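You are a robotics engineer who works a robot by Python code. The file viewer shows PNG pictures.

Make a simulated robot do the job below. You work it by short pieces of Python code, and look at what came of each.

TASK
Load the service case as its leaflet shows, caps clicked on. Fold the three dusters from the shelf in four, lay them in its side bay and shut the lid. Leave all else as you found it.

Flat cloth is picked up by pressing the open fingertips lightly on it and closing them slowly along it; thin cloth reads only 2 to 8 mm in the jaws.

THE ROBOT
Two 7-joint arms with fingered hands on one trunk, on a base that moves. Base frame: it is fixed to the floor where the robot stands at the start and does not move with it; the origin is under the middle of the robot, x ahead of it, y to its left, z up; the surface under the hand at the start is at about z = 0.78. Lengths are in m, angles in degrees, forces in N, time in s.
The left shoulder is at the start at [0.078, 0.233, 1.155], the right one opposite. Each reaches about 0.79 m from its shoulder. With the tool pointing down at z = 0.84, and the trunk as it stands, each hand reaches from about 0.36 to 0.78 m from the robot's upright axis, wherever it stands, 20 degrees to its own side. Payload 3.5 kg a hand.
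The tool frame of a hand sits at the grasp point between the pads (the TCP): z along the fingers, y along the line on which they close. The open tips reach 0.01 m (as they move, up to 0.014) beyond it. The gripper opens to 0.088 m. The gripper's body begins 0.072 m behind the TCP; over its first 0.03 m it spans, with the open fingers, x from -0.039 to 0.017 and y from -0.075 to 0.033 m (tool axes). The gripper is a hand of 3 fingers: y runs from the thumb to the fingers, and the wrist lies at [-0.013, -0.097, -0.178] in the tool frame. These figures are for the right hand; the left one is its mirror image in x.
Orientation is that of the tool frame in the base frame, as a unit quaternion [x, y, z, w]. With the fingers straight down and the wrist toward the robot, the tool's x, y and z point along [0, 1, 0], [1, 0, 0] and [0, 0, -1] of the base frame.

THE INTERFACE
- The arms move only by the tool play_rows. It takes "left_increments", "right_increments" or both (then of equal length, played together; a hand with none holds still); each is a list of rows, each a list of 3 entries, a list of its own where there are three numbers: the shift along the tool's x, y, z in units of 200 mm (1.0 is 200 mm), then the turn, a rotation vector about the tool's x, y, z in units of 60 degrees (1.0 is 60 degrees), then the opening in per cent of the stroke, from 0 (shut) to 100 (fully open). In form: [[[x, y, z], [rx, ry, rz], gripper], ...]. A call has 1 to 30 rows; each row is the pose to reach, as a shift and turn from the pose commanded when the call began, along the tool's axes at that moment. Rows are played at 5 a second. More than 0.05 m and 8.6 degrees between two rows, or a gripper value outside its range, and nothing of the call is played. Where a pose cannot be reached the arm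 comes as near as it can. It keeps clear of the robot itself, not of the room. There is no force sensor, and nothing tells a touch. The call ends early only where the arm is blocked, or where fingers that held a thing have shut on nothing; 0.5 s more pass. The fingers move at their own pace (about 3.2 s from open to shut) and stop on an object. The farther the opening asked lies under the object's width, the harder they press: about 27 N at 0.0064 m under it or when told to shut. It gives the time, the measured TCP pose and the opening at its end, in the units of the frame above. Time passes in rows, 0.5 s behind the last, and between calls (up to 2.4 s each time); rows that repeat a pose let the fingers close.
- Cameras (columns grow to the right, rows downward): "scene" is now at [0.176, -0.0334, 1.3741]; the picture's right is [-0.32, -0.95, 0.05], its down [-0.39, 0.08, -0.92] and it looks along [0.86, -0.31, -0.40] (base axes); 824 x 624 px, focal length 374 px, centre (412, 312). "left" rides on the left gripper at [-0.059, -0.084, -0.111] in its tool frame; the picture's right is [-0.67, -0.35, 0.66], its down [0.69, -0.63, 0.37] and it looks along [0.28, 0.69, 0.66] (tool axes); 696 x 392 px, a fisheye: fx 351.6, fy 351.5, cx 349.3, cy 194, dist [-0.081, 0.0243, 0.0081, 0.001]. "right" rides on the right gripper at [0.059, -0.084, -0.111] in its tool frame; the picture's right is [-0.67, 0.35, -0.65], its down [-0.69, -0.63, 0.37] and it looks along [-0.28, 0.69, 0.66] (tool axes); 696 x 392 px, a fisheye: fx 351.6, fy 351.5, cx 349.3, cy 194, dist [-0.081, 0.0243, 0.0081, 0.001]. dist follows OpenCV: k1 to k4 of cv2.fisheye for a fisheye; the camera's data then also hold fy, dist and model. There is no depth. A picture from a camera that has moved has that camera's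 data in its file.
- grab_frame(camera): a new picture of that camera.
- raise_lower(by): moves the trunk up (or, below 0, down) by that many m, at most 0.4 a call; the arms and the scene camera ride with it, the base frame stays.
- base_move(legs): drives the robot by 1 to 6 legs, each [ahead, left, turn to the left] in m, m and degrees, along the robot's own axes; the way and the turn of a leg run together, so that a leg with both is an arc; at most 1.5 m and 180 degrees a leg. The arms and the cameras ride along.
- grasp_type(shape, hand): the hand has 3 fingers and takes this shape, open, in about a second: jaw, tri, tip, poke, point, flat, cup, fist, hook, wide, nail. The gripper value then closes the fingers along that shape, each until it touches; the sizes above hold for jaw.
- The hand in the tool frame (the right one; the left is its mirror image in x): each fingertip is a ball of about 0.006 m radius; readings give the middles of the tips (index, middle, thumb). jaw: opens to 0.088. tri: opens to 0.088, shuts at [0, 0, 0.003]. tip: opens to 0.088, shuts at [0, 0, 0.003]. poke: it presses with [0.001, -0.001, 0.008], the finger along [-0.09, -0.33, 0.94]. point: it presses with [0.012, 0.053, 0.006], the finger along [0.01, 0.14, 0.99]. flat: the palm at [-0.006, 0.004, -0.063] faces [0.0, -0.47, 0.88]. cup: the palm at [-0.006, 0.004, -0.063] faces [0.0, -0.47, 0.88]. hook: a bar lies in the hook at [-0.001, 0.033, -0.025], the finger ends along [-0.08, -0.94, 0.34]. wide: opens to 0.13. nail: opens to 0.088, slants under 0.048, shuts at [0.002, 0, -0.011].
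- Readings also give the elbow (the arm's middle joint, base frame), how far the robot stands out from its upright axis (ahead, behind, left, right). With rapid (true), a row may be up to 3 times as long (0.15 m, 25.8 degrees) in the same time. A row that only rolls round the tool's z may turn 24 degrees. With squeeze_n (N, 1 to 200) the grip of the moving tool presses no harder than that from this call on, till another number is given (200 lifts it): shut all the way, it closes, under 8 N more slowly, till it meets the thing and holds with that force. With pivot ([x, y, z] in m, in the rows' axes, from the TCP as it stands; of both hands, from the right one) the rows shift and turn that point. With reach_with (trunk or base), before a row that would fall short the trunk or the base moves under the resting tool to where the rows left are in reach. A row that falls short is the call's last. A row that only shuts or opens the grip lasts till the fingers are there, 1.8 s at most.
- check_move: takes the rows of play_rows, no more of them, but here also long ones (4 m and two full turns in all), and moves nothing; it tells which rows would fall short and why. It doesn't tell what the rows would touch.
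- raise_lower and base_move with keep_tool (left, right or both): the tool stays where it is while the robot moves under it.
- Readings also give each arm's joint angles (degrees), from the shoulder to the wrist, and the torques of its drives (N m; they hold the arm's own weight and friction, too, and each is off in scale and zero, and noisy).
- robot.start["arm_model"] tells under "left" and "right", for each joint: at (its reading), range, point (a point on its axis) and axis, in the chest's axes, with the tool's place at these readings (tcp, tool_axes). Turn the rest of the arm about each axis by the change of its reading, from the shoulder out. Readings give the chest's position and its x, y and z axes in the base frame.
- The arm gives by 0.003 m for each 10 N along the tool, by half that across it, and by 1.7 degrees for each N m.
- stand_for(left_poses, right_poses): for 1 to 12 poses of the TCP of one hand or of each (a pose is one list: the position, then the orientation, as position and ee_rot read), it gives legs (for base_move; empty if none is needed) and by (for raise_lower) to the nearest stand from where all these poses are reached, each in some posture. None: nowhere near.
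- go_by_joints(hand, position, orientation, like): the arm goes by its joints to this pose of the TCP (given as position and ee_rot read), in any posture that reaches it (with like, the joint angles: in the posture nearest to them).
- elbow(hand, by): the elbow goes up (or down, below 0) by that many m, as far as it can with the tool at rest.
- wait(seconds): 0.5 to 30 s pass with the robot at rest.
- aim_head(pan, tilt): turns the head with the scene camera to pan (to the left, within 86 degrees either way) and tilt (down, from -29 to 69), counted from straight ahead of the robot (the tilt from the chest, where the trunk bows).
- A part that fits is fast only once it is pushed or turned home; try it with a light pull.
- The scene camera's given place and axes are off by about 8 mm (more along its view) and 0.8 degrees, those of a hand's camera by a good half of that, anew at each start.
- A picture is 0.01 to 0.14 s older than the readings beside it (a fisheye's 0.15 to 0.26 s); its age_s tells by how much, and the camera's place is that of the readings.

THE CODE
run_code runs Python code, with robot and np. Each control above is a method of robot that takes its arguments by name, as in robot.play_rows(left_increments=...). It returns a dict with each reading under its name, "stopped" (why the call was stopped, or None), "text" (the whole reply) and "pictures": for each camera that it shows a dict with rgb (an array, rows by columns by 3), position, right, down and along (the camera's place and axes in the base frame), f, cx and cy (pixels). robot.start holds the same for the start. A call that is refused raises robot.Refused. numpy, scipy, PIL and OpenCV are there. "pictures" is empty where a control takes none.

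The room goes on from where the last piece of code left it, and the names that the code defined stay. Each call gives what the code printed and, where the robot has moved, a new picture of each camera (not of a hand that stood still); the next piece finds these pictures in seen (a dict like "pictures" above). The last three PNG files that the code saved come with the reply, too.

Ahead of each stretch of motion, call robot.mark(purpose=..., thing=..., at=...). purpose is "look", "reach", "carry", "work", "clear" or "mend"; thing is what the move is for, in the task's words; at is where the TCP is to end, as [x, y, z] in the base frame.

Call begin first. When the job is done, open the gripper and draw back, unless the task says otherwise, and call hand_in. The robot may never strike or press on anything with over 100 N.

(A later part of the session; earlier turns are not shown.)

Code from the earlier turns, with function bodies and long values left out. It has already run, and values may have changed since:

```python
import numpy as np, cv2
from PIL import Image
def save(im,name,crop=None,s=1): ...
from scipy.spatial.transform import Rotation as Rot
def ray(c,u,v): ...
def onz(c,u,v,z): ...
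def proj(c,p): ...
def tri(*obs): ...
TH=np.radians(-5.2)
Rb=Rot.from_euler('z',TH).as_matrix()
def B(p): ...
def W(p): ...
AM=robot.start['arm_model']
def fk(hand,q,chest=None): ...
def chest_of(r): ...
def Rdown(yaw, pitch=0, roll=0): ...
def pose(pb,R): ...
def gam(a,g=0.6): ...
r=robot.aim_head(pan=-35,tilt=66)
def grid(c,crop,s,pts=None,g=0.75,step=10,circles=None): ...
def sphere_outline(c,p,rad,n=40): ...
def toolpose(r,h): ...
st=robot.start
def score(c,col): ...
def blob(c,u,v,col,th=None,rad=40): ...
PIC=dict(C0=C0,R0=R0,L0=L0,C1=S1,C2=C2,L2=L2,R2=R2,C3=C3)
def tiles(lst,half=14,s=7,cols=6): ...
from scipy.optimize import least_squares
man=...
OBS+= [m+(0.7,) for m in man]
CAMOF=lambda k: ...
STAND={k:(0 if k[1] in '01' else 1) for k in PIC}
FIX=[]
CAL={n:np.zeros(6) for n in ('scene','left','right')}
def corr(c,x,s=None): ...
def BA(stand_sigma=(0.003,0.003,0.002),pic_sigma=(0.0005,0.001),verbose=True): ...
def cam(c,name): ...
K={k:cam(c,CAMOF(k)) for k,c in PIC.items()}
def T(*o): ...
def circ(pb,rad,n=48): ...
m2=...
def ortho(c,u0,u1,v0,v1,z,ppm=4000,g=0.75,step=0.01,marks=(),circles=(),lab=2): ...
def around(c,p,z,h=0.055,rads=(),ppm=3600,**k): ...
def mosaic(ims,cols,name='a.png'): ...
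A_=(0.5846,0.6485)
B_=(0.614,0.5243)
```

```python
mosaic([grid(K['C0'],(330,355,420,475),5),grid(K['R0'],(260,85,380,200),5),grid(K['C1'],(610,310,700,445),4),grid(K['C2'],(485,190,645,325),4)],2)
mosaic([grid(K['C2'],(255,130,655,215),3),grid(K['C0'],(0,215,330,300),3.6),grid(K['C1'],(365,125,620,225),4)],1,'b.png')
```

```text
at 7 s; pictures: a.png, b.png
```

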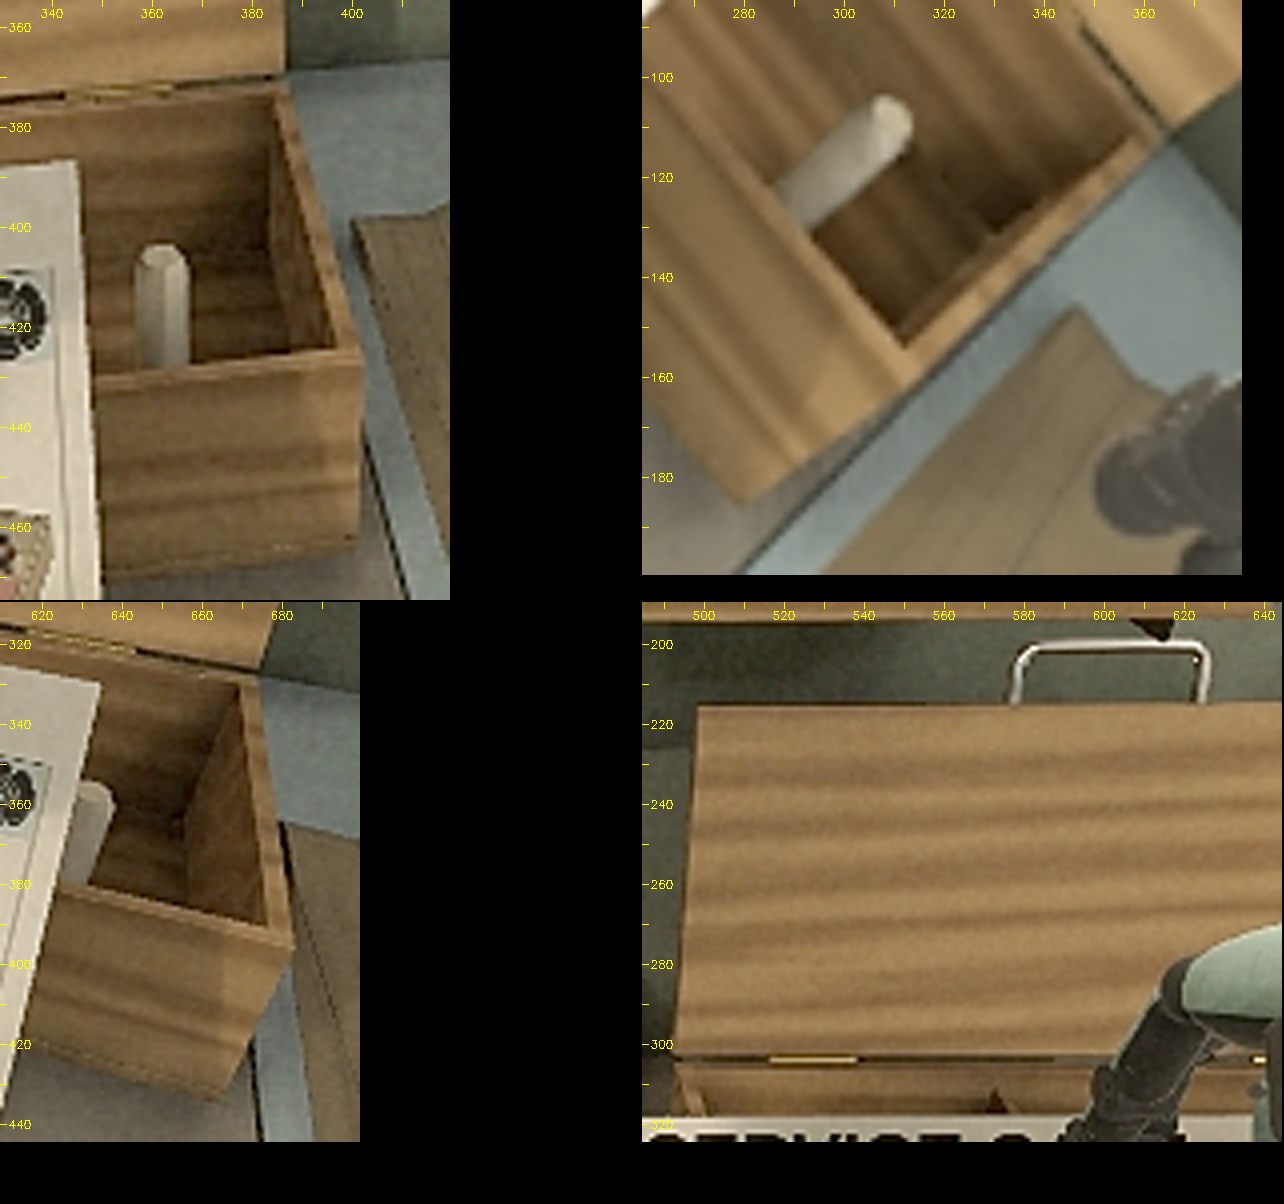

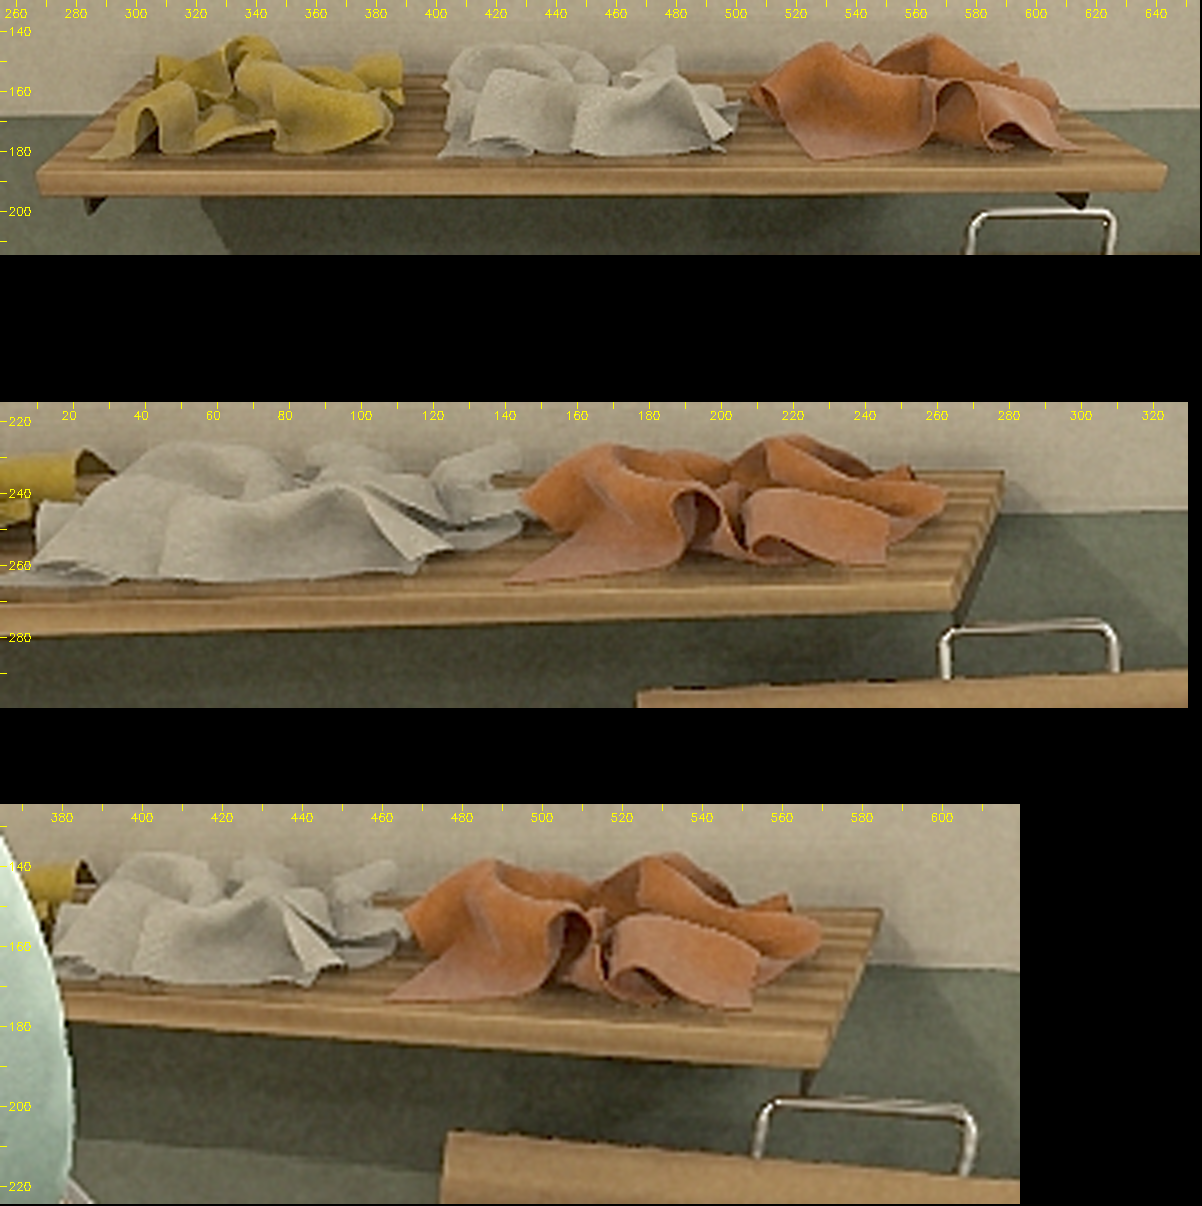

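```python
def Z(k,u,v,z): return B(onz(K[k] if isinstance(k,str) else k,u,v,z))
print('inFR',T(('C0',396,424.5),('R0',312,154.5),('C1',676,391.5)))
print('inBR',T(('C0',384,374),('R0',358,111.5),('C1',669.5,331)))
print('botFR',T(('C0',400.5,463),('R0',280,186),('C1',664,434)))
print('shelfFRtop',T(('C0',263.5,264.5),('C1',572,181),('C2',643.5,185)))
print('shelfFRbot',T(('C0',264.5,272.5),('C1',569.5,190.5),('C2',642,193)))
print('shelfBR',T(('C0',278.5,234),('C1',585,150.5)))
print('handleL',T(('C0',264,278),('C1',557.5,199.5),('C2',580.5,201.5)))
print('handleR',T(('C0',308,276.5),('C1',606,202),('C2',624,201)))
print('orange FL',T(('C0',140,265),('C1',461.5,173.5),('C2',525.5,182.5)))
print('orange FR',T(('C0',246,259.5),('C1',552,175.5),('C2',616,180)))
print('caseBL',Z('C2',493,305,0.88),'div',Z('C2',573,310,0.865))
print('shelfFL',Z('C2',267,186.5,1.18),Z('C2',303,155,1.18),'rack',Z('C2',128,505,0.0),Z('C1',22,573,0))
```

```text
inFR (array([ 0.7447, -0.1454,  0.8769]), array([0.001 , 0.0005, 0.0008]))
inBR (array([ 0.916 , -0.1489,  0.8824]), array([0.0007, 0.0012, 0.0005]))
botFR (array([ 0.7358, -0.1543,  0.7809]), array([0.0011, 0.0005, 0.0006]))
shelfFRtop (array([0.8479, 0.0789, 1.1817]), array([0.0011, 0.0017, 0.0005]))
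shelfFRbot (array([0.8442, 0.0791, 1.1682]), array([0.0011, 0.0005, 0.0006]))
shelfBR (array([1.0983, 0.0747, 1.1806]), array([0.0012, 0.0012]))
handleL (array([1.0056, 0.1064, 1.1024]), array([0.0017, 0.0018, 0.0003]))
handleR (array([1.0051, 0.0132, 1.1032]), array([0.0018, 0.0021, 0.0006]))
orange FL (array([0.8618, 0.2744, 1.1826]), array([0.0011, 0.0005, 0.0007]))
orange FR (array([0.8763, 0.1128, 1.1826]), array([0.0007, 0.001 , 0.0005]))
caseBL [0.9416 0.2807 0.88  ] div [0.9395 0.0902 0.865 ]
shelfFL [0.8646 0.7184 1.18  ] [1.1118 0.7143 1.18  ] rack [0.9548 1.5284 0.    ] [0.0857 1.5635 0.    ]
at 7 s; pictures: none, as the robot has not moved
```

```python
from scipy.spatial.transform import Slerp
LAST=r
def upd(x):
    global LAST
    if 'right_position' in x: LAST=x
    if x.get('stopped'): print('STOPPED:',x['stopped'])
    return x
def cur(h):
    p,R=toolpose(LAST,h);return B(p),R
def stand():
    x,y,a=LAST['robot x, y, heading'];p=B([x,y,0]);return np.array([p[0],p[1],a-np.degrees(TH)])
GRIP={'left':100,'right':100}
def mkpath(p0,R0,g0,wps,blend=2.0,w=7.5):
    # wps: (pos, R or None, grip or None, speed m/row [, min rows]); returns fine samples
    ps=[np.array(p0,float)];Rs=[R0];gs=[g0];ts=[0.]
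    for wp in wps:
        p,R,g,v=wp[:4];p=ps[-1] if p is None else np.array(p,float);R=Rs[-1] if R is None else R;g=gs[-1] if g is None else g
        d=max(np.linalg.norm(p-ps[-1])/v,np.degrees(Rot.from_matrix(Rs[-1].T@R).magnitude())/w,wp[4] if len(wp)>4 else 0.05)
        ps.append(p);Rs.append(R);gs.append(g);ts.append(ts[-1]+d)
    return np.array(ts),np.array(ps),Rot.from_matrix(np.array(Rs)),np.array(gs,float),blend
def plen(P): return int(np.ceil(P[0][-1]+P[4]-1e-6))
def sample(P,n):
    ts,ps,Rs,gs,bl=P;sl=Slerp(ts,Rs);out=[]
    for i in range(1,n+1):
        t=i/n*(ts[-1]+bl);tt=np.clip(np.linspace(t-bl,t,9),0,ts[-1])
        p=np.array([np.interp(tt,ts,ps[:,k]).mean() for k in range(3)])
        out.append((p,sl(tt).mean().as_matrix(),float(np.interp(min(t,ts[-1]),ts,gs))))
    return out
def rel(p0,R0,seq):
    return [[[float(x) for x in R0.T@W(p-p0)/0.2],[float(x) for x in np.degrees(Rot.from_matrix(R0.T@R).as_rotvec())/60],float(np.clip(g,0,100))] for p,R,g in seq]
def plan(left=None,right=None,blend=2.0,sync=True,start=None):
    Ps={h:mkpath(*(start[h] if start and h in start else cur(h)),GRIP[h],w,blend) for h,w in (('left',left),('right',right)) if w}
    n=max(plen(P) for P in Ps.values());out={}
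    for h,P in Ps.items():
        s=sample(P,n if sync else plen(P));out[h]=s+[s[-1]]*(n-len(s))
    return out
CMD={}
def play(seqs,start=None,**kw):
    n=len(next(iter(seqs.values())));base={h:(start[h] if start and h in start else cur(h)) for h in seqs}
    k=int(np.ceil(n/30));cuts=[round(i*n/k) for i in range(k+1)]
    for a,b in zip(cuts[:-1],cuts[1:]):
        x=upd(robot.play_rows(**{h+'_increments':rel(*base[h],seqs[h][a:b]) for h in seqs},**kw))
        for h in seqs: base[h]=seqs[h][b-1][:2];GRIP[h]=seqs[h][b-1][2];CMD[h]=base[h]
        if x.get('stopped'): break
    return x
def go(left=None,right=None,blend=2.0,sync=True,start=None,**kw): return play(plan(left,right,blend,sync,start),start,**kw)
def ypr(R):
    R0=np.array([[0,1,0],[1,0,0],[0,0,-1.]]).T
    e=Rot.from_matrix(Rb.T@R@R0.T).as_euler('ZYX',degrees=True);return np.array([e[0],-e[1],e[2]])
# clearance model
def box_d(P,lo,hi): 
    d=np.maximum(np.maximum(lo-P,P-hi),0);return np.linalg.norm(d,axis=-1)
def leaf_d(P):
    o=np.array([0.4987,-0.042,0.785]);e1=np.array([0.006,0.421,0]);e2=np.array([0.151,-0.002,0.261]);l1,l2=np.linalg.norm(e1),np.linalg.norm(e2)
    q=P-o;a=np.clip(q@e1/l1**2,0,1);b=np.clip(q@e2/l2**2,0,1);return np.linalg.norm(q-a[:,None]*e1-b[:,None]*e2,axis=1)
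def lid_d(P):
    o=np.array([0.925,-0.158,0.885]);e1=np.array([0.011,0.44,0]);e2=np.array([0.064,-0.002,0.191]);l1,l2=np.linalg.norm(e1),np.linalg.norm(e2)
    q=P-o;a=np.clip(q@e1/l1**2,0,1);b=np.clip(q@e2/l2**2,0,1.15);return np.linalg.norm(q-a[:,None]*e1-b[:,None]*e2,axis=1)
def body(h,q,chest):
    tcp,R,pts,ax=fk(h,q,chest);m=1 if h=='right' else -1
    seg=lambda a,b,r0,r1,n=8:[(a+(b-a)*t,r0+(r1-r0)*t) for t in np.linspace(0,1,n)]
    S=seg(pts[1],pts[3],.06,.06)+seg(pts[3],pts[5],.055,.05,12)+[(pts[5],.062)]+seg(pts[5],tcp+R@[-.01*m,-.025,-.09],.05,.035,5)+[(tcp+R@[.059*m,-.084,-.111],.025)]
    return B(np.array([s[0] for s in S])),np.array([s[1] for s in S])
def clear(h,q,chest):
    P,rad=body(h,q,chest)
    return dict(leaf=(leaf_d(P)-rad).min(),lid=(lid_d(P)-rad).min(),shelf=(box_d(P,np.array([.847,.079,1.166]),np.array([1.11,.72,1.181]))-rad).min(),
                table=(box_d(P,np.array([.405,-1.2,.74]),np.array([1.11,.735,.78]))-rad).min(),case=(box_d(P,np.array([.736,-.157,.78]),np.array([.935,.285,.88]))-rad).min())
def ik(h,q,pb,R,chest,iters=12):
    q=np.array(q,float);rg=np.array(AM[h]['range'])
    for i in range(iters):
        tcp,Rt,pts,ax=fk(h,q,chest);e=np.r_[W(pb)-tcp,0.3*Rot.from_matrix(R@Rt.T).as_rotvec()]
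        if np.linalg.norm(e)<2e-4: break
        J=np.vstack([np.cross(ax,tcp-pts).T,0.3*ax.T])
        dq=J.T@np.linalg.solve(J@J.T+2e-4*np.eye(6),e);dq*=min(1,0.3/np.abs(dq).max())
        q=np.clip(q+np.degrees(dq),rg[:,0],rg[:,1])
    return q,np.linalg.norm(e)
def chest_at(s,dz=0):
    cp,cR=chest_of(LAST);x,y,a=LAST['robot x, y, heading'];Rz=Rot.from_euler('z',s[2]+np.degrees(TH)-a,degrees=True).as_matrix()
    return W([s[0],s[1],dz])+Rz@(cp-[x,y,0]),Rz@cR
def sim(h,seq,chest=None,q=None,verbose=True):
    chest=chest or chest_of(LAST);q=LAST[h+'_joint angles'] if q is None else q;mn={};emax=0
    for p,R,g in seq:
        q,e=ik(h,q,p,R,chest);emax=max(emax,e)
        for k,v in clear(h,q,chest).items(): mn[k]=min(mn.get(k,9),v)
    pts=fk(h,q,chest)[2]
    if verbose: print(h,'n',len(seq),'err %.4f'%emax,{k:round(float(v),3) for k,v in mn.items()},'q',np.round(q),'elbow',B(pts[3]),'ext %.3f'%np.linalg.norm(pts[5]-pts[1]))
    return q
def status(hs=('left','right')):
    print('t',LAST['t'],'stand',stand(),'travel',LAST['trunk travel left (down, up)'],'out',LAST['stands out'])
    for h in hs:
        p,R=cur(h);print(h,p,'ypr',np.round(ypr(R),1),'gap',LAST[h+'_finger_gap'],'elbow',B(LAST[h+'_elbow']),'q',LAST[h+'_joint angles'])
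        print('   tips',LAST[h+'_fingertips'],{k:round(float(v),3) for k,v in clear(h,LAST[h+'_joint angles'],chest_of(LAST)).items()})
def check(seqs):
    n=len(next(iter(seqs.values())));idx=np.unique(np.linspace(0,n-1,min(n,30)).round().astype(int))
    print(robot.check_move(**{h+'_increments':rel(*cur(h),[seqs[h][i] for i in idx]) for h in seqs})['text'])
def drive(u,v,hd=0,via=None,**kw):
    s=stand();legs=[]
    for t in (via or [])+[(u,v,hd)]:
        t=np.array(t,float);da=np.radians(t[2]-s[2]);a=np.radians(s[2])
        d=np.array([[np.cos(a),np.sin(a)],[-np.sin(a),np.cos(a)]])@(t[:2]-s[:2])
        if abs(da)>1e-4: d=np.linalg.solve(np.array([[np.sin(da),-(1-np.cos(da))],[1-np.cos(da),np.sin(da)]])/da,d)
        legs.append([float(d[0]),float(d[1]),float(np.degrees(da))]);s=t
    return upd(robot.base_move(legs=legs,**kw))
def snap(n): return cam(robot.grab_frame(camera=n)['pictures'][n],n)
def mark(purpose,thing,pb): robot.mark(purpose=purpose,thing=thing,at=[float(x) for x in W(pb)])
status()
sq=plan(left=[((0.38,0.80,1.13),None,None,0.04)],right=[((0.50,0.45,1.0),Rdown(12),90,0.04),((0.614,0.524,0.87),Rdown(17),85,0.035)],sync=False)
for h in sq: q=sim(h,sq[h])
check(sq)
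q0=LAST['right_joint angles']
for s in [(0.22,-0.05,0),(0.22,-0.12,0),(0.21,-0.05,15)]:
    ch=chest_at(s);p0,R0_,_,_=fk('right',q0,ch);print(s,B(p0))
    for v,yaw in ((-0.086,20),(0.031,45),(0.031,60)):
        P=mkpath(B(p0),R0_,0,[((0.78,-0.12,1.05),Rdown(yaw),0,.04),((0.828,v,0.93),None,0,.04),((0.828,v,0.805),None,0,.02)])
        sim('right',sample(P,plen(P)),ch,q0)
```

```text
t 7.2 stand [0.0379 0.4778 0.    ] travel [-0.215, 0.24] out [0.49, 0.24, 0.49, 0.54]
left [0.452  0.6091 1.1398] ypr [ 0.1 -0.1 -0.1] gap 0.0876 elbow [0.3154 0.9033 1.271 ] q [110.0, 71.3, -60.6, 130.0, 124.3, -115.0, 122.2]
   tips [[-0.0047, 0.0492, 0.0018], [0.0089, 0.0505, 0.0033], [-0.0003, -0.0505, 0.0016]] {'leaf': 0.349, 'lid': 0.651, 'shelf': 0.391, 'table': 0.41, 'case': 0.542}
right [0.4618 0.2792 1.1324] ypr [ 0.  -0.2  0.1] gap 0.0878 elbow [0.2619 0.0017 1.264 ] q [107.7, 84.9, -63.4, 131.6, -125.4, 103.8, -139.1]
   tips [[0.0047, 0.0495, 0.0018], [-0.0094, 0.05, 0.0023], [0.0004, -0.0499, 0.0009]] {'leaf': 0.249, 'lid': 0.549, 'shelf': 0.381, 'table': 0.41, 'case': 0.424}
left n 13 err 0.0002 {'leaf': 0.353, 'lid': 0.654, 'shelf': 0.391, 'table': 0.409, 'case': 0.545} q [ 91. 126. -52. 140. 127. -81.  69.] elbow [0.0575 0.9842 1.2612] ext 0.254
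right n 13 err 0.0000 {'leaf': 0.088, 'lid': 0.382, 'shelf': 0.281, 'table': 0.145, 'case': 0.241} q [  88.   26.  -80.   80. -151.   73. -133.] elbow [0.414  0.2239 1.1006] ext 0.487
every row is in reach
left fingertips at the last pose, as now bent (base frame): [[0.498, 0.753, 1.129], [0.5, 0.767, 1.128], [0.4, 0.767, 1.13]]
right fingertips at the last pose, as now bent (base frame): [[0.705, 0.481, 0.87], [0.709, 0.468, 0.869], [0.609, 0.456, 0.871]]
(0.22, -0.05, 0) [ 0.6404 -0.2479  1.135 ]
right n 17 err 0.0001 {'leaf': 0.05, 'lid': 0.084, 'shelf': 0.183, 'table': 0.08, 'case': -0.02} q [  77.   32.  -78.   76. -149.   59. -142.] elbow [ 0.5787 -0.3559  1.0574] ext 0.498
right n 20 err 0.0207 {'leaf': 0.043, 'lid': 0.077, 'shelf': 0.103, 'table': 0.08, 'case': -0.02} q [  89.   15.  -91.   51. -108.   38. -172.] elbow [ 0.5908 -0.2489  1.0829] ext 0.554
right n 22 err 0.2147 {'leaf': 0.058, 'lid': 0.062, 'shelf': 0.102, 'table': 0.084, 'case': -0.016} q [  86.   12.  -84.   40.  -90.   43. -172.] elbow [ 0.5858 -0.2369  1.0702] ext 0.571
(0.22, -0.12, 0) [ 0.6404 -0.3179  1.135 ]
right n 19 err 0.0002 {'leaf': 0.051, 'lid': 0.084, 'shelf': 0.184, 'table': 0.08, 'case': -0.02} q [  81.   21.  -79.   66. -149.   60. -140.] elbow [ 0.5861 -0.3616  1.0557] ext 0.525
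right n 20 err 0.0864 {'leaf': 0.033, 'lid': 0.077, 'shelf': 0.103, 'table': 0.081, 'case': -0.019} q [  92.   -5.  -95.   24.  -90.   39. -172.] elbow [ 0.558  -0.2228  1.0721] ext 0.586
right n 22 err 0.2754 {'leaf': 0.045, 'lid': 0.069, 'shelf': 0.102, 'table': 0.088, 'case': -0.012} q [  89.   -6.  -76.   15.  -89.   47. -172.] elbow [ 0.5537 -0.2185  1.0657] ext 0.590
(0.21, -0.05, 15) [ 0.6673 -0.1324  1.135 ]
right n 16 err 0.0001 {'leaf': 0.051, 'lid': 0.084, 'shelf': 0.184, 'table': 0.08, 'case': -0.02} q [  70.   55.  -77.   93. -154.   60. -130.] elbow [ 0.6184 -0.3733  1.0764] ext 0.447
right n 18 err 0.0001 {'leaf': 0.045, 'lid': 0.077, 'shelf': 0.103, 'table': 0.08, 'case': -0.02} q [  75.   39.  -76.   75. -134.   49. -160.] elbow [ 0.6351 -0.289   1.0601] ext 0.501
right n 20 err 0.1103 {'leaf': 0.058, 'lid': 0.07, 'shelf': 0.104, 'table': 0.081, 'case': -0.019} q [  90.   39. -103.   70.  -90.   26. -172.] elbow [ 0.648  -0.2657  1.1231] ext 0.514
at 7 s; pictures: scene
```

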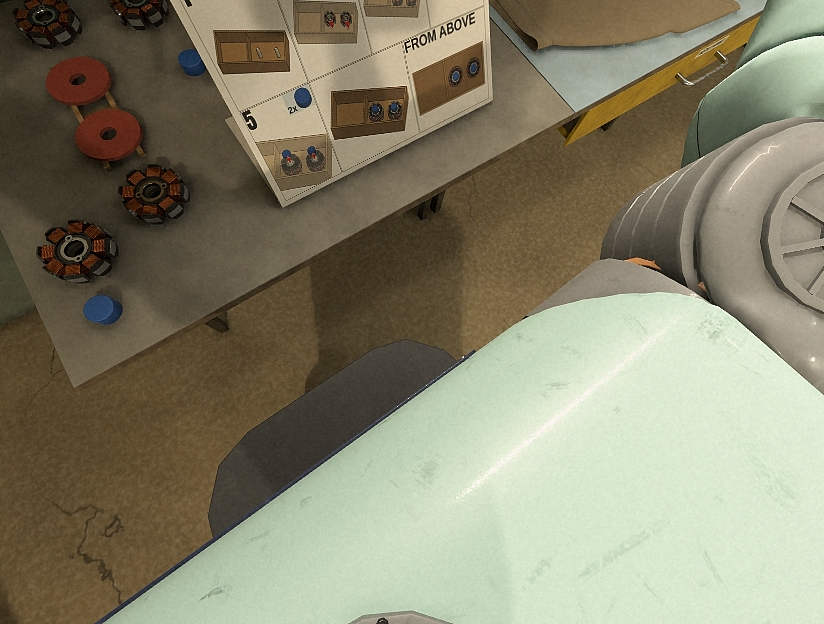

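```python
mark('reach','first stator',(0.614,0.5243,0.797))
upd(robot.aim_head(pan=-15,tilt=32))
drive(0.12,0.65,0)
upd(robot.grasp_type(shape='wide',hand='right'))
status(['right'])
sq=plan(right=[((0.60,0.52,0.95),Rdown(17),85,0.045),((0.614,0.5243,0.865),None,85,0.035)])
sim('right',sq['right'])
play(sq);status(['right'])
```

```text
t 11.5 stand [ 0.1184  0.6477 -0.2   ] travel [-0.215, 0.24] out [0.5, 0.25, 0.49, 0.54]
right [0.5422 0.4501 1.1324] ypr [-0.2 -0.2  0.1] gap 0.1287 elbow [0.3417 0.1737 1.264 ] q [107.7, 84.9, -63.4, 131.6, -125.4, 103.8, -139.1]
   tips [[0.0054, 0.0689, -0.011], [-0.0088, 0.0697, -0.0097], [-0.0016, -0.0699, -0.0117]] {'leaf': 0.202, 'lid': 0.498, 'shelf': 0.301, 'table': 0.368, 'case': 0.404}
right n 9 err 0.0002 {'leaf': 0.09, 'lid': 0.381, 'shelf': 0.26, 'table': 0.14, 'case': 0.24} q [  77.   59.  -80.  118. -158.   72. -128.] elbow [0.4289 0.2223 1.113 ] ext 0.353
t 14.4 stand [ 0.1184  0.6477 -0.2   ] travel [-0.215, 0.24] out [0.57, 0.25, 0.49, 0.49]
right [0.6139 0.5252 0.8665] ypr [17.1 -0.1 -0.1] gap 0.1107 elbow [0.4287 0.2218 1.116 ] q [77.3, 59.7, -79.6, 118.8, -158.0, 72.6, -127.7]
   tips [[0.0047, 0.0609, -0.005], [-0.0092, 0.061, -0.0025], [-0.0005, -0.061, -0.0042]] {'leaf': 0.093, 'lid': 0.385, 'shelf': 0.284, 'table': 0.145, 'case': 0.244}
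at 14 s; pictures: scene, right, left
```

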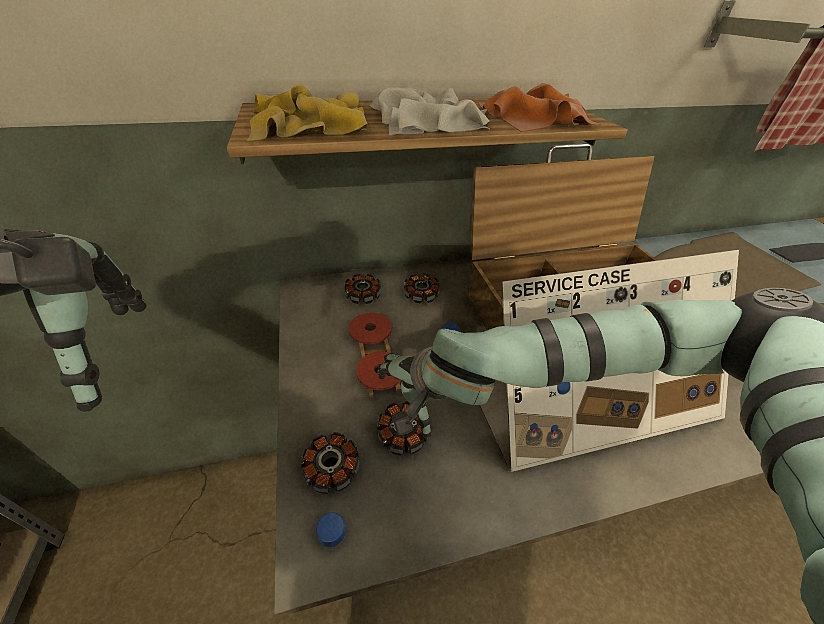

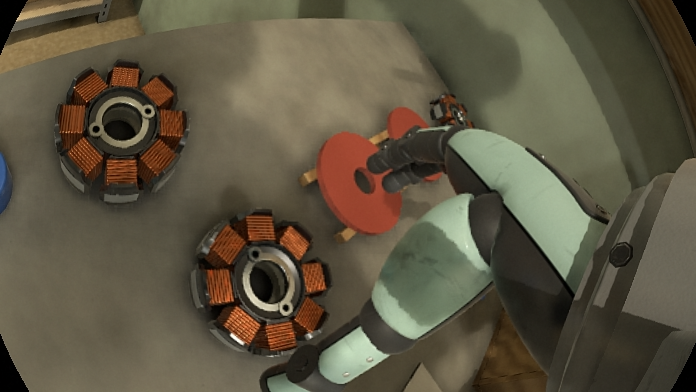

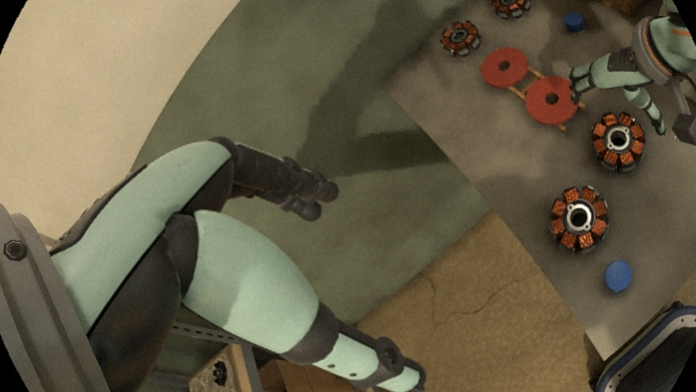

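```python
def addpic(k,c,sid):
    PIC[k]=c;STAND[k]=sid;K[k]=cam(c,CAMOF(k))
addpic('R4',seen['right'],2);addpic('L4',seen['left'],2);addpic('C4',seen['scene'],2)
mosaic([around(K['R4'],B_,0.806,rads=(0.011,0.043)),around(K['R4'],A_,0.806,rads=(0.011,0.043)),around(K['R4'],(0.7486,0.5384),0.796,rads=(0.012,0.046)),
        around(K['L4'],B_,0.806,rads=(0.011,0.043)),around(K['C4'],A_,0.806,rads=(0.011,0.043)),around(K['C4'],(0.8683,0.5359),0.796,rads=(0.012,0.046)),
        around(K['C4'],(1.0,0.526),0.806,rads=(0.011,0.043)),around(K['C4'],(0.977,0.386),0.806,rads=(0.011,0.043)),around(K['L4'],(1.0,0.526),0.806,rads=(0.011,0.043))],3)
```

```text
at 14 s; pictures: a.png
```

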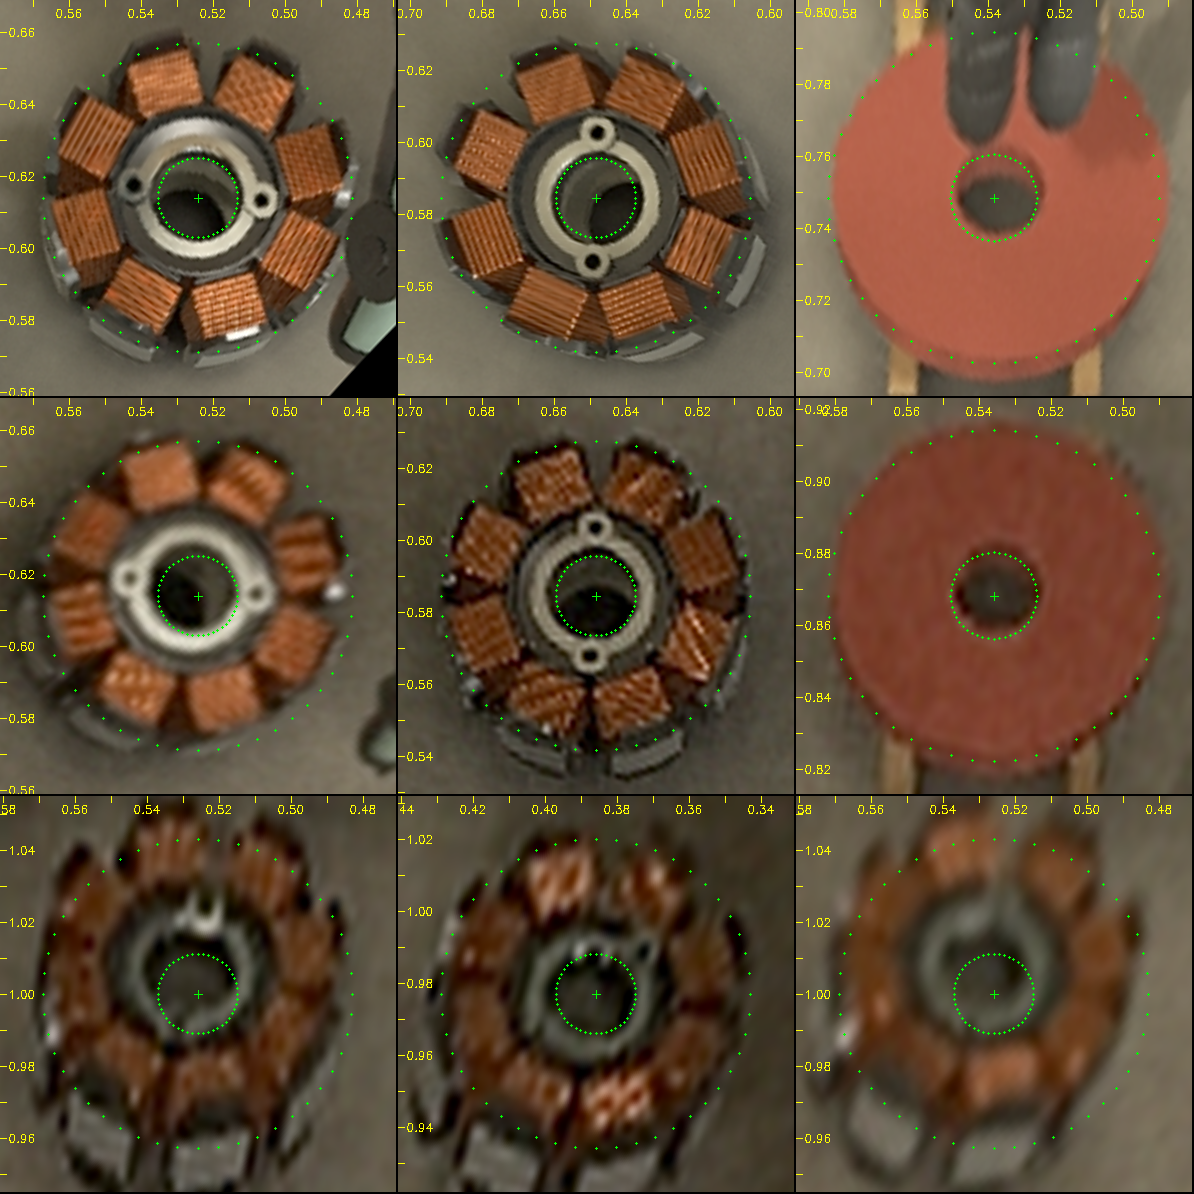

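```python
def tcp_for(c,R,off): return np.array(c,float)-B(R@np.array(off,float))
R=Rdown(17);p=tcp_for((0.6145,0.5245,0.7965),R,(-0.0015,0,0))
go(right=[(p,R,80,0.022)],blend=1.5)
x=go(right=[(None,None,0,0.02,0.05)],blend=0.5,squeeze_n=30)
status(['right'])
```

```text
t 17.4 stand [ 0.1184  0.6477 -0.2   ] travel [-0.215, 0.24] out [0.56, 0.25, 0.49, 0.47]
right [0.6151 0.5249 0.8002] ypr [17.1 -0.1 -0.1] gap 0.0827 elbow [0.4511 0.2509 1.132 ] q [85.9, 54.6, -101.9, 112.5, -163.9, 58.2, -106.7]
   tips [[0.0059, 0.049, 0.002], [-0.0095, 0.0474, 0.0034], [-0.0005, -0.0482, 0.0018]] {'leaf': 0.073, 'lid': 0.377, 'shelf': 0.311, 'table': 0.078, 'case': 0.231}
at 17 s; pictures: scene, right
```

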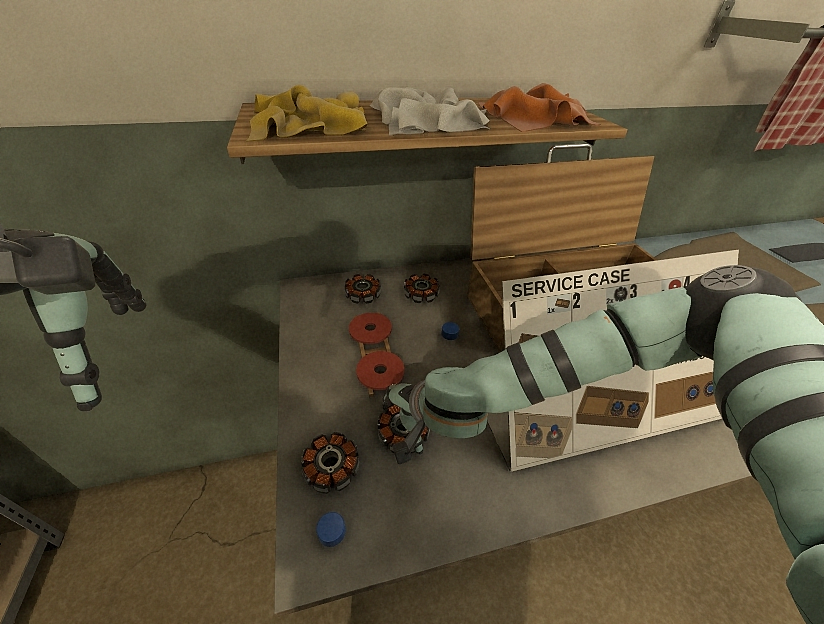

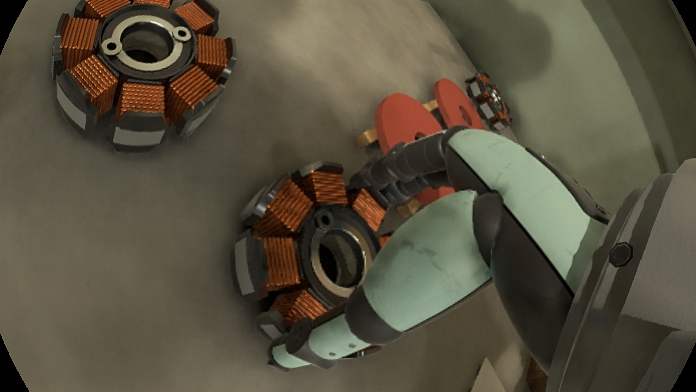

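```python
mark('carry','first stator',(0.8274,-0.0862,0.81))
p,R=cur('right')
sq=plan(right=[(p+[0,0,0.06],None,0,0.025),((0.55,0.46,1.125),Rdown(8),0,0.045)])
sim('right',sq['right']);play(sq);status(['right'])
if LAST['right_finger_gap']>0.075:
    drive(0.21,-0.05,15);status()
```

```text
right n 11 err 0.0001 {'leaf': 0.072, 'lid': 0.375, 'shelf': 0.263, 'table': 0.082, 'case': 0.23} q [ 128.   87.  -92.  130. -115.   82. -138.] elbow [0.32   0.1808 1.3007] ext 0.299
t 20.4 stand [ 0.1184  0.6477 -0.2   ] travel [-0.215, 0.24] out [0.5, 0.25, 0.49, 0.54]
right [0.5492 0.4594 1.124 ] ypr [ 7.8  0.1 -0.1] gap 0.0821 elbow [0.319  0.1797 1.3   ] q [127.9, 87.1, -90.3, 131.3, -115.2, 83.5, -137.7]
   tips [[0.0068, 0.0412, 0.005], [-0.0097, 0.0491, 0.0037], [0.0002, -0.0447, 0.0027]] {'leaf': 0.193, 'lid': 0.49, 'shelf': 0.292, 'table': 0.375, 'case': 0.395}
t 24.4 stand [ 0.2105 -0.0555 14.    ] travel [-0.215, 0.24] out [0.5, 0.25, 0.49, 0.54]
left [0.5753 0.1779 1.1395] ypr [14.3 -0.1 -0.2] gap 0.0876 elbow [0.3708 0.4274 1.271 ] q [110.1, 71.3, -60.6, 130.0, 124.3, -115.0, 122.3]
   tips [[-0.0047, 0.0492, 0.0018], [0.0089, 0.0505, 0.0033], [-0.0003, -0.0505, 0.0016]] {'leaf': 0.18, 'lid': 0.443, 'shelf': 0.271, 'table': 0.356, 'case': 0.365}
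right [ 0.6697 -0.1284  1.1233] ypr [22.3 -0.  -0.2] gap 0.0821 elbow [ 0.5178 -0.46    1.3   ] q [127.7, 87.1, -90.3, 131.4, -115.1, 83.4, -137.4]
   tips [[0.005, 0.0367, 0.006], [-0.0096, 0.0508, 0.0027], [0.0, -0.0425, 0.0031]] {'leaf': 0.164, 'lid': 0.334, 'shelf': 0.269, 'table': 0.327, 'case': 0.312}
at 24 s; pictures: scene, right, left
```

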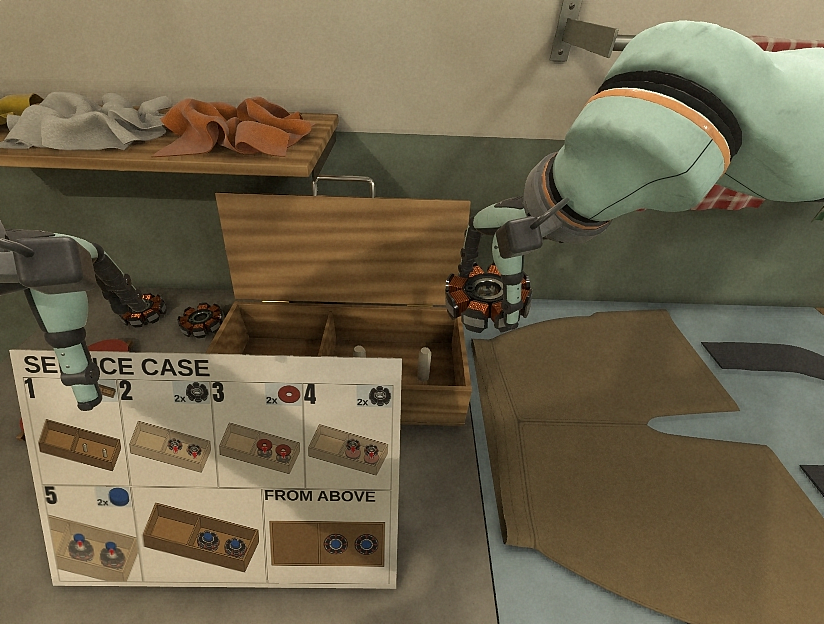

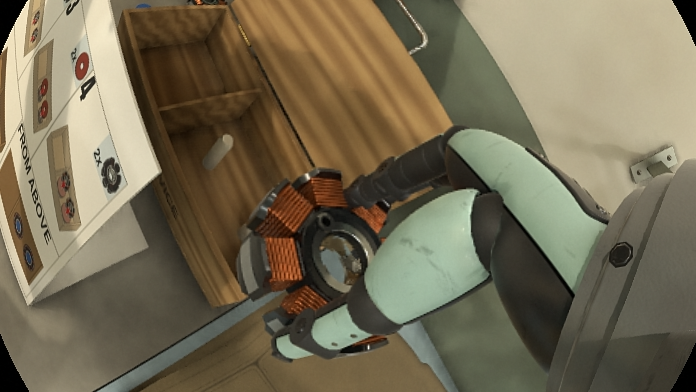

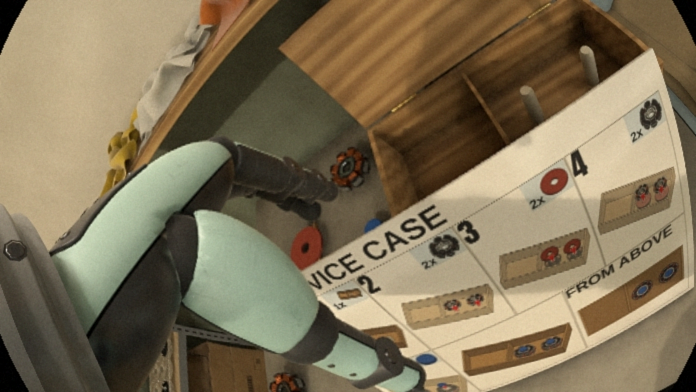

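```python
addpic('R5',seen['right'],3);addpic('L5',seen['left'],3);addpic('C5',seen['scene'],3)
p,R=cur('right')
mosaic([grid(K['R5'],(225,150,425,375),3,g=0.6),grid(K['C5'],(435,235,545,345),6,g=0.6),grid(K['C5'],(340,335,440,395),6),grid(K['L5'],(510,35,610,130),6)],2)
mosaic([grid(K['R5'],(190,120,250,180),6)]+[around(K[k],p,p[2]+0.006,rads=(0.011,0.043),g=0.6) for k in ('R5','C5')],3,'b.png')
```

```text
at 24 s; pictures: a.png, b.png
```

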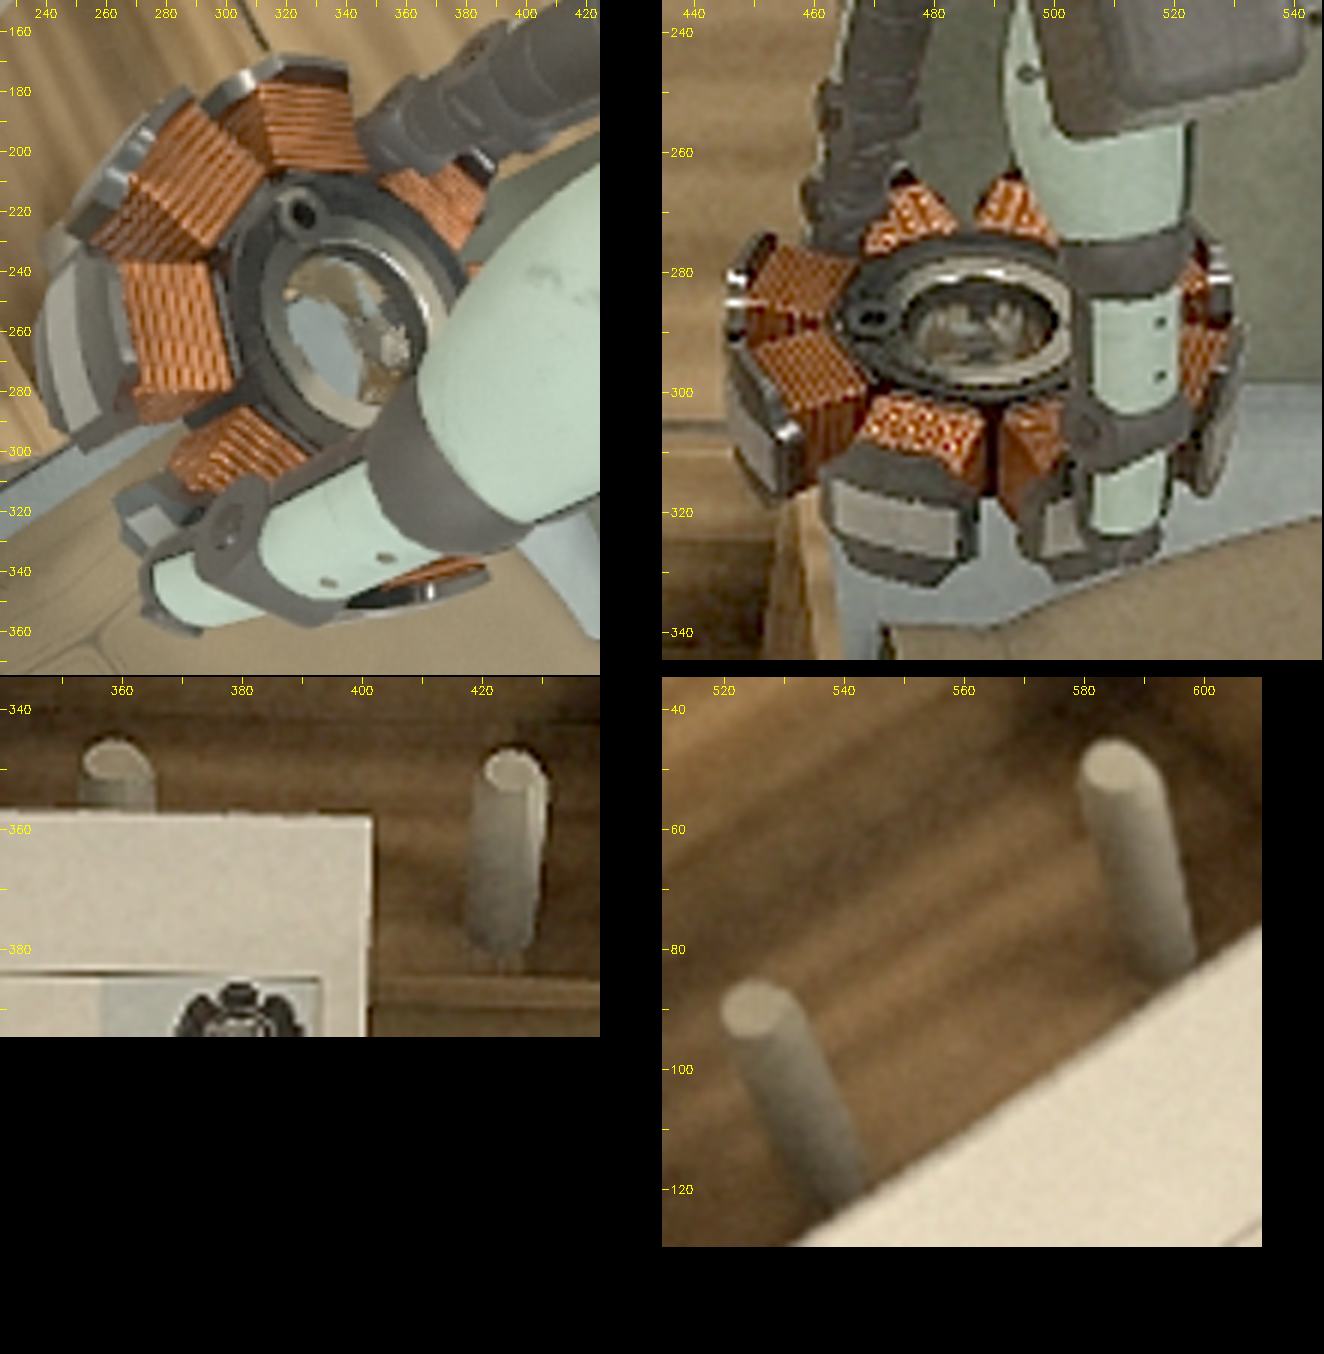

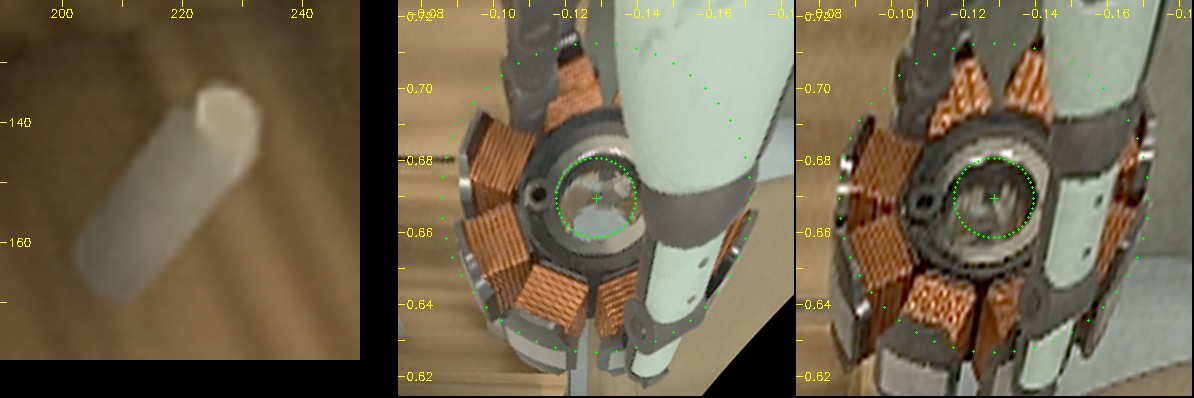

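```python
OBS+=[('postL','C5',359,348.5,.5),('postL','L5',525.5,90,.5),('postL','R5',227,139,.5),('post','C5',424.7,350,.5),('post','L5',584.5,50,.5),('lTR','C5',401.3,358,.7)]
for n,col,k,u,v in [('icap','blue','C5',118,497),('fa1','blue','C5',336,544),('fa2','blue','C5',367,544),('idisc','red','C5',287,393),('idisc','red','L5',553,182),('fa1','blue','L5',641,292),('fa2','blue','L5',669,267),
    ('idisc','red','R5',82,66),('fa1','blue','R5',18,224),('fa2','blue','R5',29,259),('cap1','blue','C4',330,529),('cap1','blue','L4',618,276),('cap2','blue','L4',573,22),('disc2','red','C4',370,328),('disc2','red','L4',504,67),
    ('fa1','blue','C4',693,392),('fa2','blue','C4',710,389),('idisc','red','C4',675,286)]:
    b=blob(PIC[k],u,v,col)
    print(n,k,b)
    if b is not None: OBS.append((n,k,b[0][0],b[0][1],0.6))
for n,p in (('A',(0.5846,0.6485,0.806)),('B',(0.614,0.5243,0.806))): print(n,proj(K['R4'],W(p)))
PTS=BA()
K={k:cam(c,CAMOF(k)) for k,c in PIC.items()}
print('postbase',Z('R5',208,164,0.79),Z('C5',423,379,0.79))
p,R=cur('right')
hub,e=tri((K['R5'],341,260),(K['C5'],487.7,289));print(B(hub),e,'in tool',R.T@(hub-W(p)))
```

```text
icap C5 (array([118.5601, 496.1168]), 266.1875)
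fa1 C5 (array([335.3444, 543.633 ]), 54.6875)
fa2 C5 (array([365.9722, 544.074 ]), 60.3125)
idisc C5 (array([288.615 , 393.9361]), 303.5625)
idisc L5 (array([553.6686, 181.1243]), 505.625)
fa1 L5 (array([641.9296, 289.6572]), 28.625)
fa2 L5 None
idisc R5 (array([81.6087, 65.6321]), 252.3125)
fa1 R5 (array([ 17.8648, 225.3911]), 21.375)
fa2 R5 (array([ 28.1726, 257.4695]), 26.9375)
cap1 C4 (array([330.5593, 529.0375]), 795.75)
cap1 L4 (array([617.8733, 275.5244]), 668.9375)
cap2 L4 (array([573.5491,  21.7642]), 289.75)
disc2 C4 (array([369.8238, 328.1316]), 1127.0625)
disc2 L4 (array([504.476 ,  67.3753]), 1550.6875)
fa1 C4 (array([692.7587, 392.5414]), 21.5)
fa2 C4 (array([710.0526, 388.5541]), 20.9375)
idisc C4 (array([674.5943, 285.6729]), 122.6875)
A [121.9935 119.6498]
B [268.5382 282.5031]
cal [[ 0.0034 -0.0045 -0.0086 -0.0083  0.0003  0.0097]
 [ 0.0027 -0.0054  0.0055 -0.0048  0.0022  0.0061]
 [ 0.0029 -0.0021 -0.002  -0.0059  0.0025  0.0034]] 
stands [[ 0.0001  0.0002  0.    ]
 [-0.0003  0.0002 -0.    ]
 [-0.0004  0.0005 -0.0007]
 [ 0.0006 -0.001   0.0001]] rms 0.2510871672935079
fix [-0.1206  0.3269 -0.1443 -0.4129  0.0377 -0.5332 -0.1975 -0.2137  0.7883
 -0.8613 -0.3897  0.0927]
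cap1 [0.4908 0.6588 0.7914]
cap2 [0.8211 0.3677 0.7919]
disc1 [0.7478 0.5376 0.7937]
disc2 [0.8675 0.5351 0.7936]
fa1 [0.5308 0.0332 0.842 ]
fa2 [ 0.5302 -0.0038  0.8421]
icap [0.5648 0.2838 0.8946]
idisc [0.6271 0.0816 1.0088]
lBL [0.5041 0.3791 0.7867]
lBR [ 0.4977 -0.0406  0.7872]
lTL [0.6546 0.3774 1.0467]
lTR [ 0.6487 -0.0428  1.0464]
lidTL [0.9977 0.2806 1.0759]
lidTR [ 0.9863 -0.1592  1.077 ]
post [ 0.8325 -0.0861  0.8629]
postL [0.8309 0.0318 0.8667]
tFL [0.4186 0.7345 0.7806]
tFR [ 0.4009 -0.1636  0.781 ]
postbase [0.831  0.0328 0.79  ] [ 0.8255 -0.0869  0.79  ]
[ 0.6713 -0.1297  1.1254] [0.0010879378423541313, 0.0010879378423541283] in tool [-0.0018  0.001  -0.0021]
at 24 s; pictures: none, as the robot has not moved
```

```python
print([Z(k,u,v,0.8667) for k,u,v in (('C5',424.7,350),('L5',584.5,50),('C5',359,348.5),('L5',525.5,90),('R5',227,139))])
PR=np.array([0.8280,-0.0855]);PL=np.array([0.8309,0.0320])
R=Rdown(20);off=np.array([-0.0018,0.002,0])
p=tcp_for((*PR,0.915),R,off)
sq=plan(right=[((0.80,-0.095,1.03),R,0,0.04),(p,R,0,0.03)])
sim('right',sq['right']);play(sq);status(['right'])
```

```text
[array([ 0.829 , -0.0859,  0.8667]), array([ 0.8284, -0.0826,  0.8667]), array([0.8306, 0.0306, 0.8667]), array([0.83  , 0.0334, 0.8667]), array([0.83  , 0.0335, 0.8667])]
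right n 11 err 0.0001 {'leaf': 0.048, 'lid': 0.118, 'shelf': 0.176, 'table': 0.19, 'case': 0.09} q [  98.   61.  -99.   99. -135.   56. -124.] elbow [ 0.619  -0.3679  1.1996] ext 0.424
t 27.7 stand [ 0.2106 -0.0554 14.    ] travel [-0.215, 0.24] out [0.66, 0.25, 0.49, 0.48]
right [ 0.8257 -0.0857  0.9155] ypr [19.9  0.   0.3] gap 0.0821 elbow [ 0.6173 -0.3726  1.201 ] q [98.6, 62.2, -98.2, 100.7, -135.0, 56.7, -123.9]
   tips [[0.005, 0.0367, 0.006], [-0.0099, 0.0508, 0.0044], [0.0, -0.0425, 0.0031]] {'leaf': 0.053, 'lid': 0.121, 'shelf': 0.187, 'table': 0.193, 'case': 0.093}
at 28 s; pictures: scene, right
```

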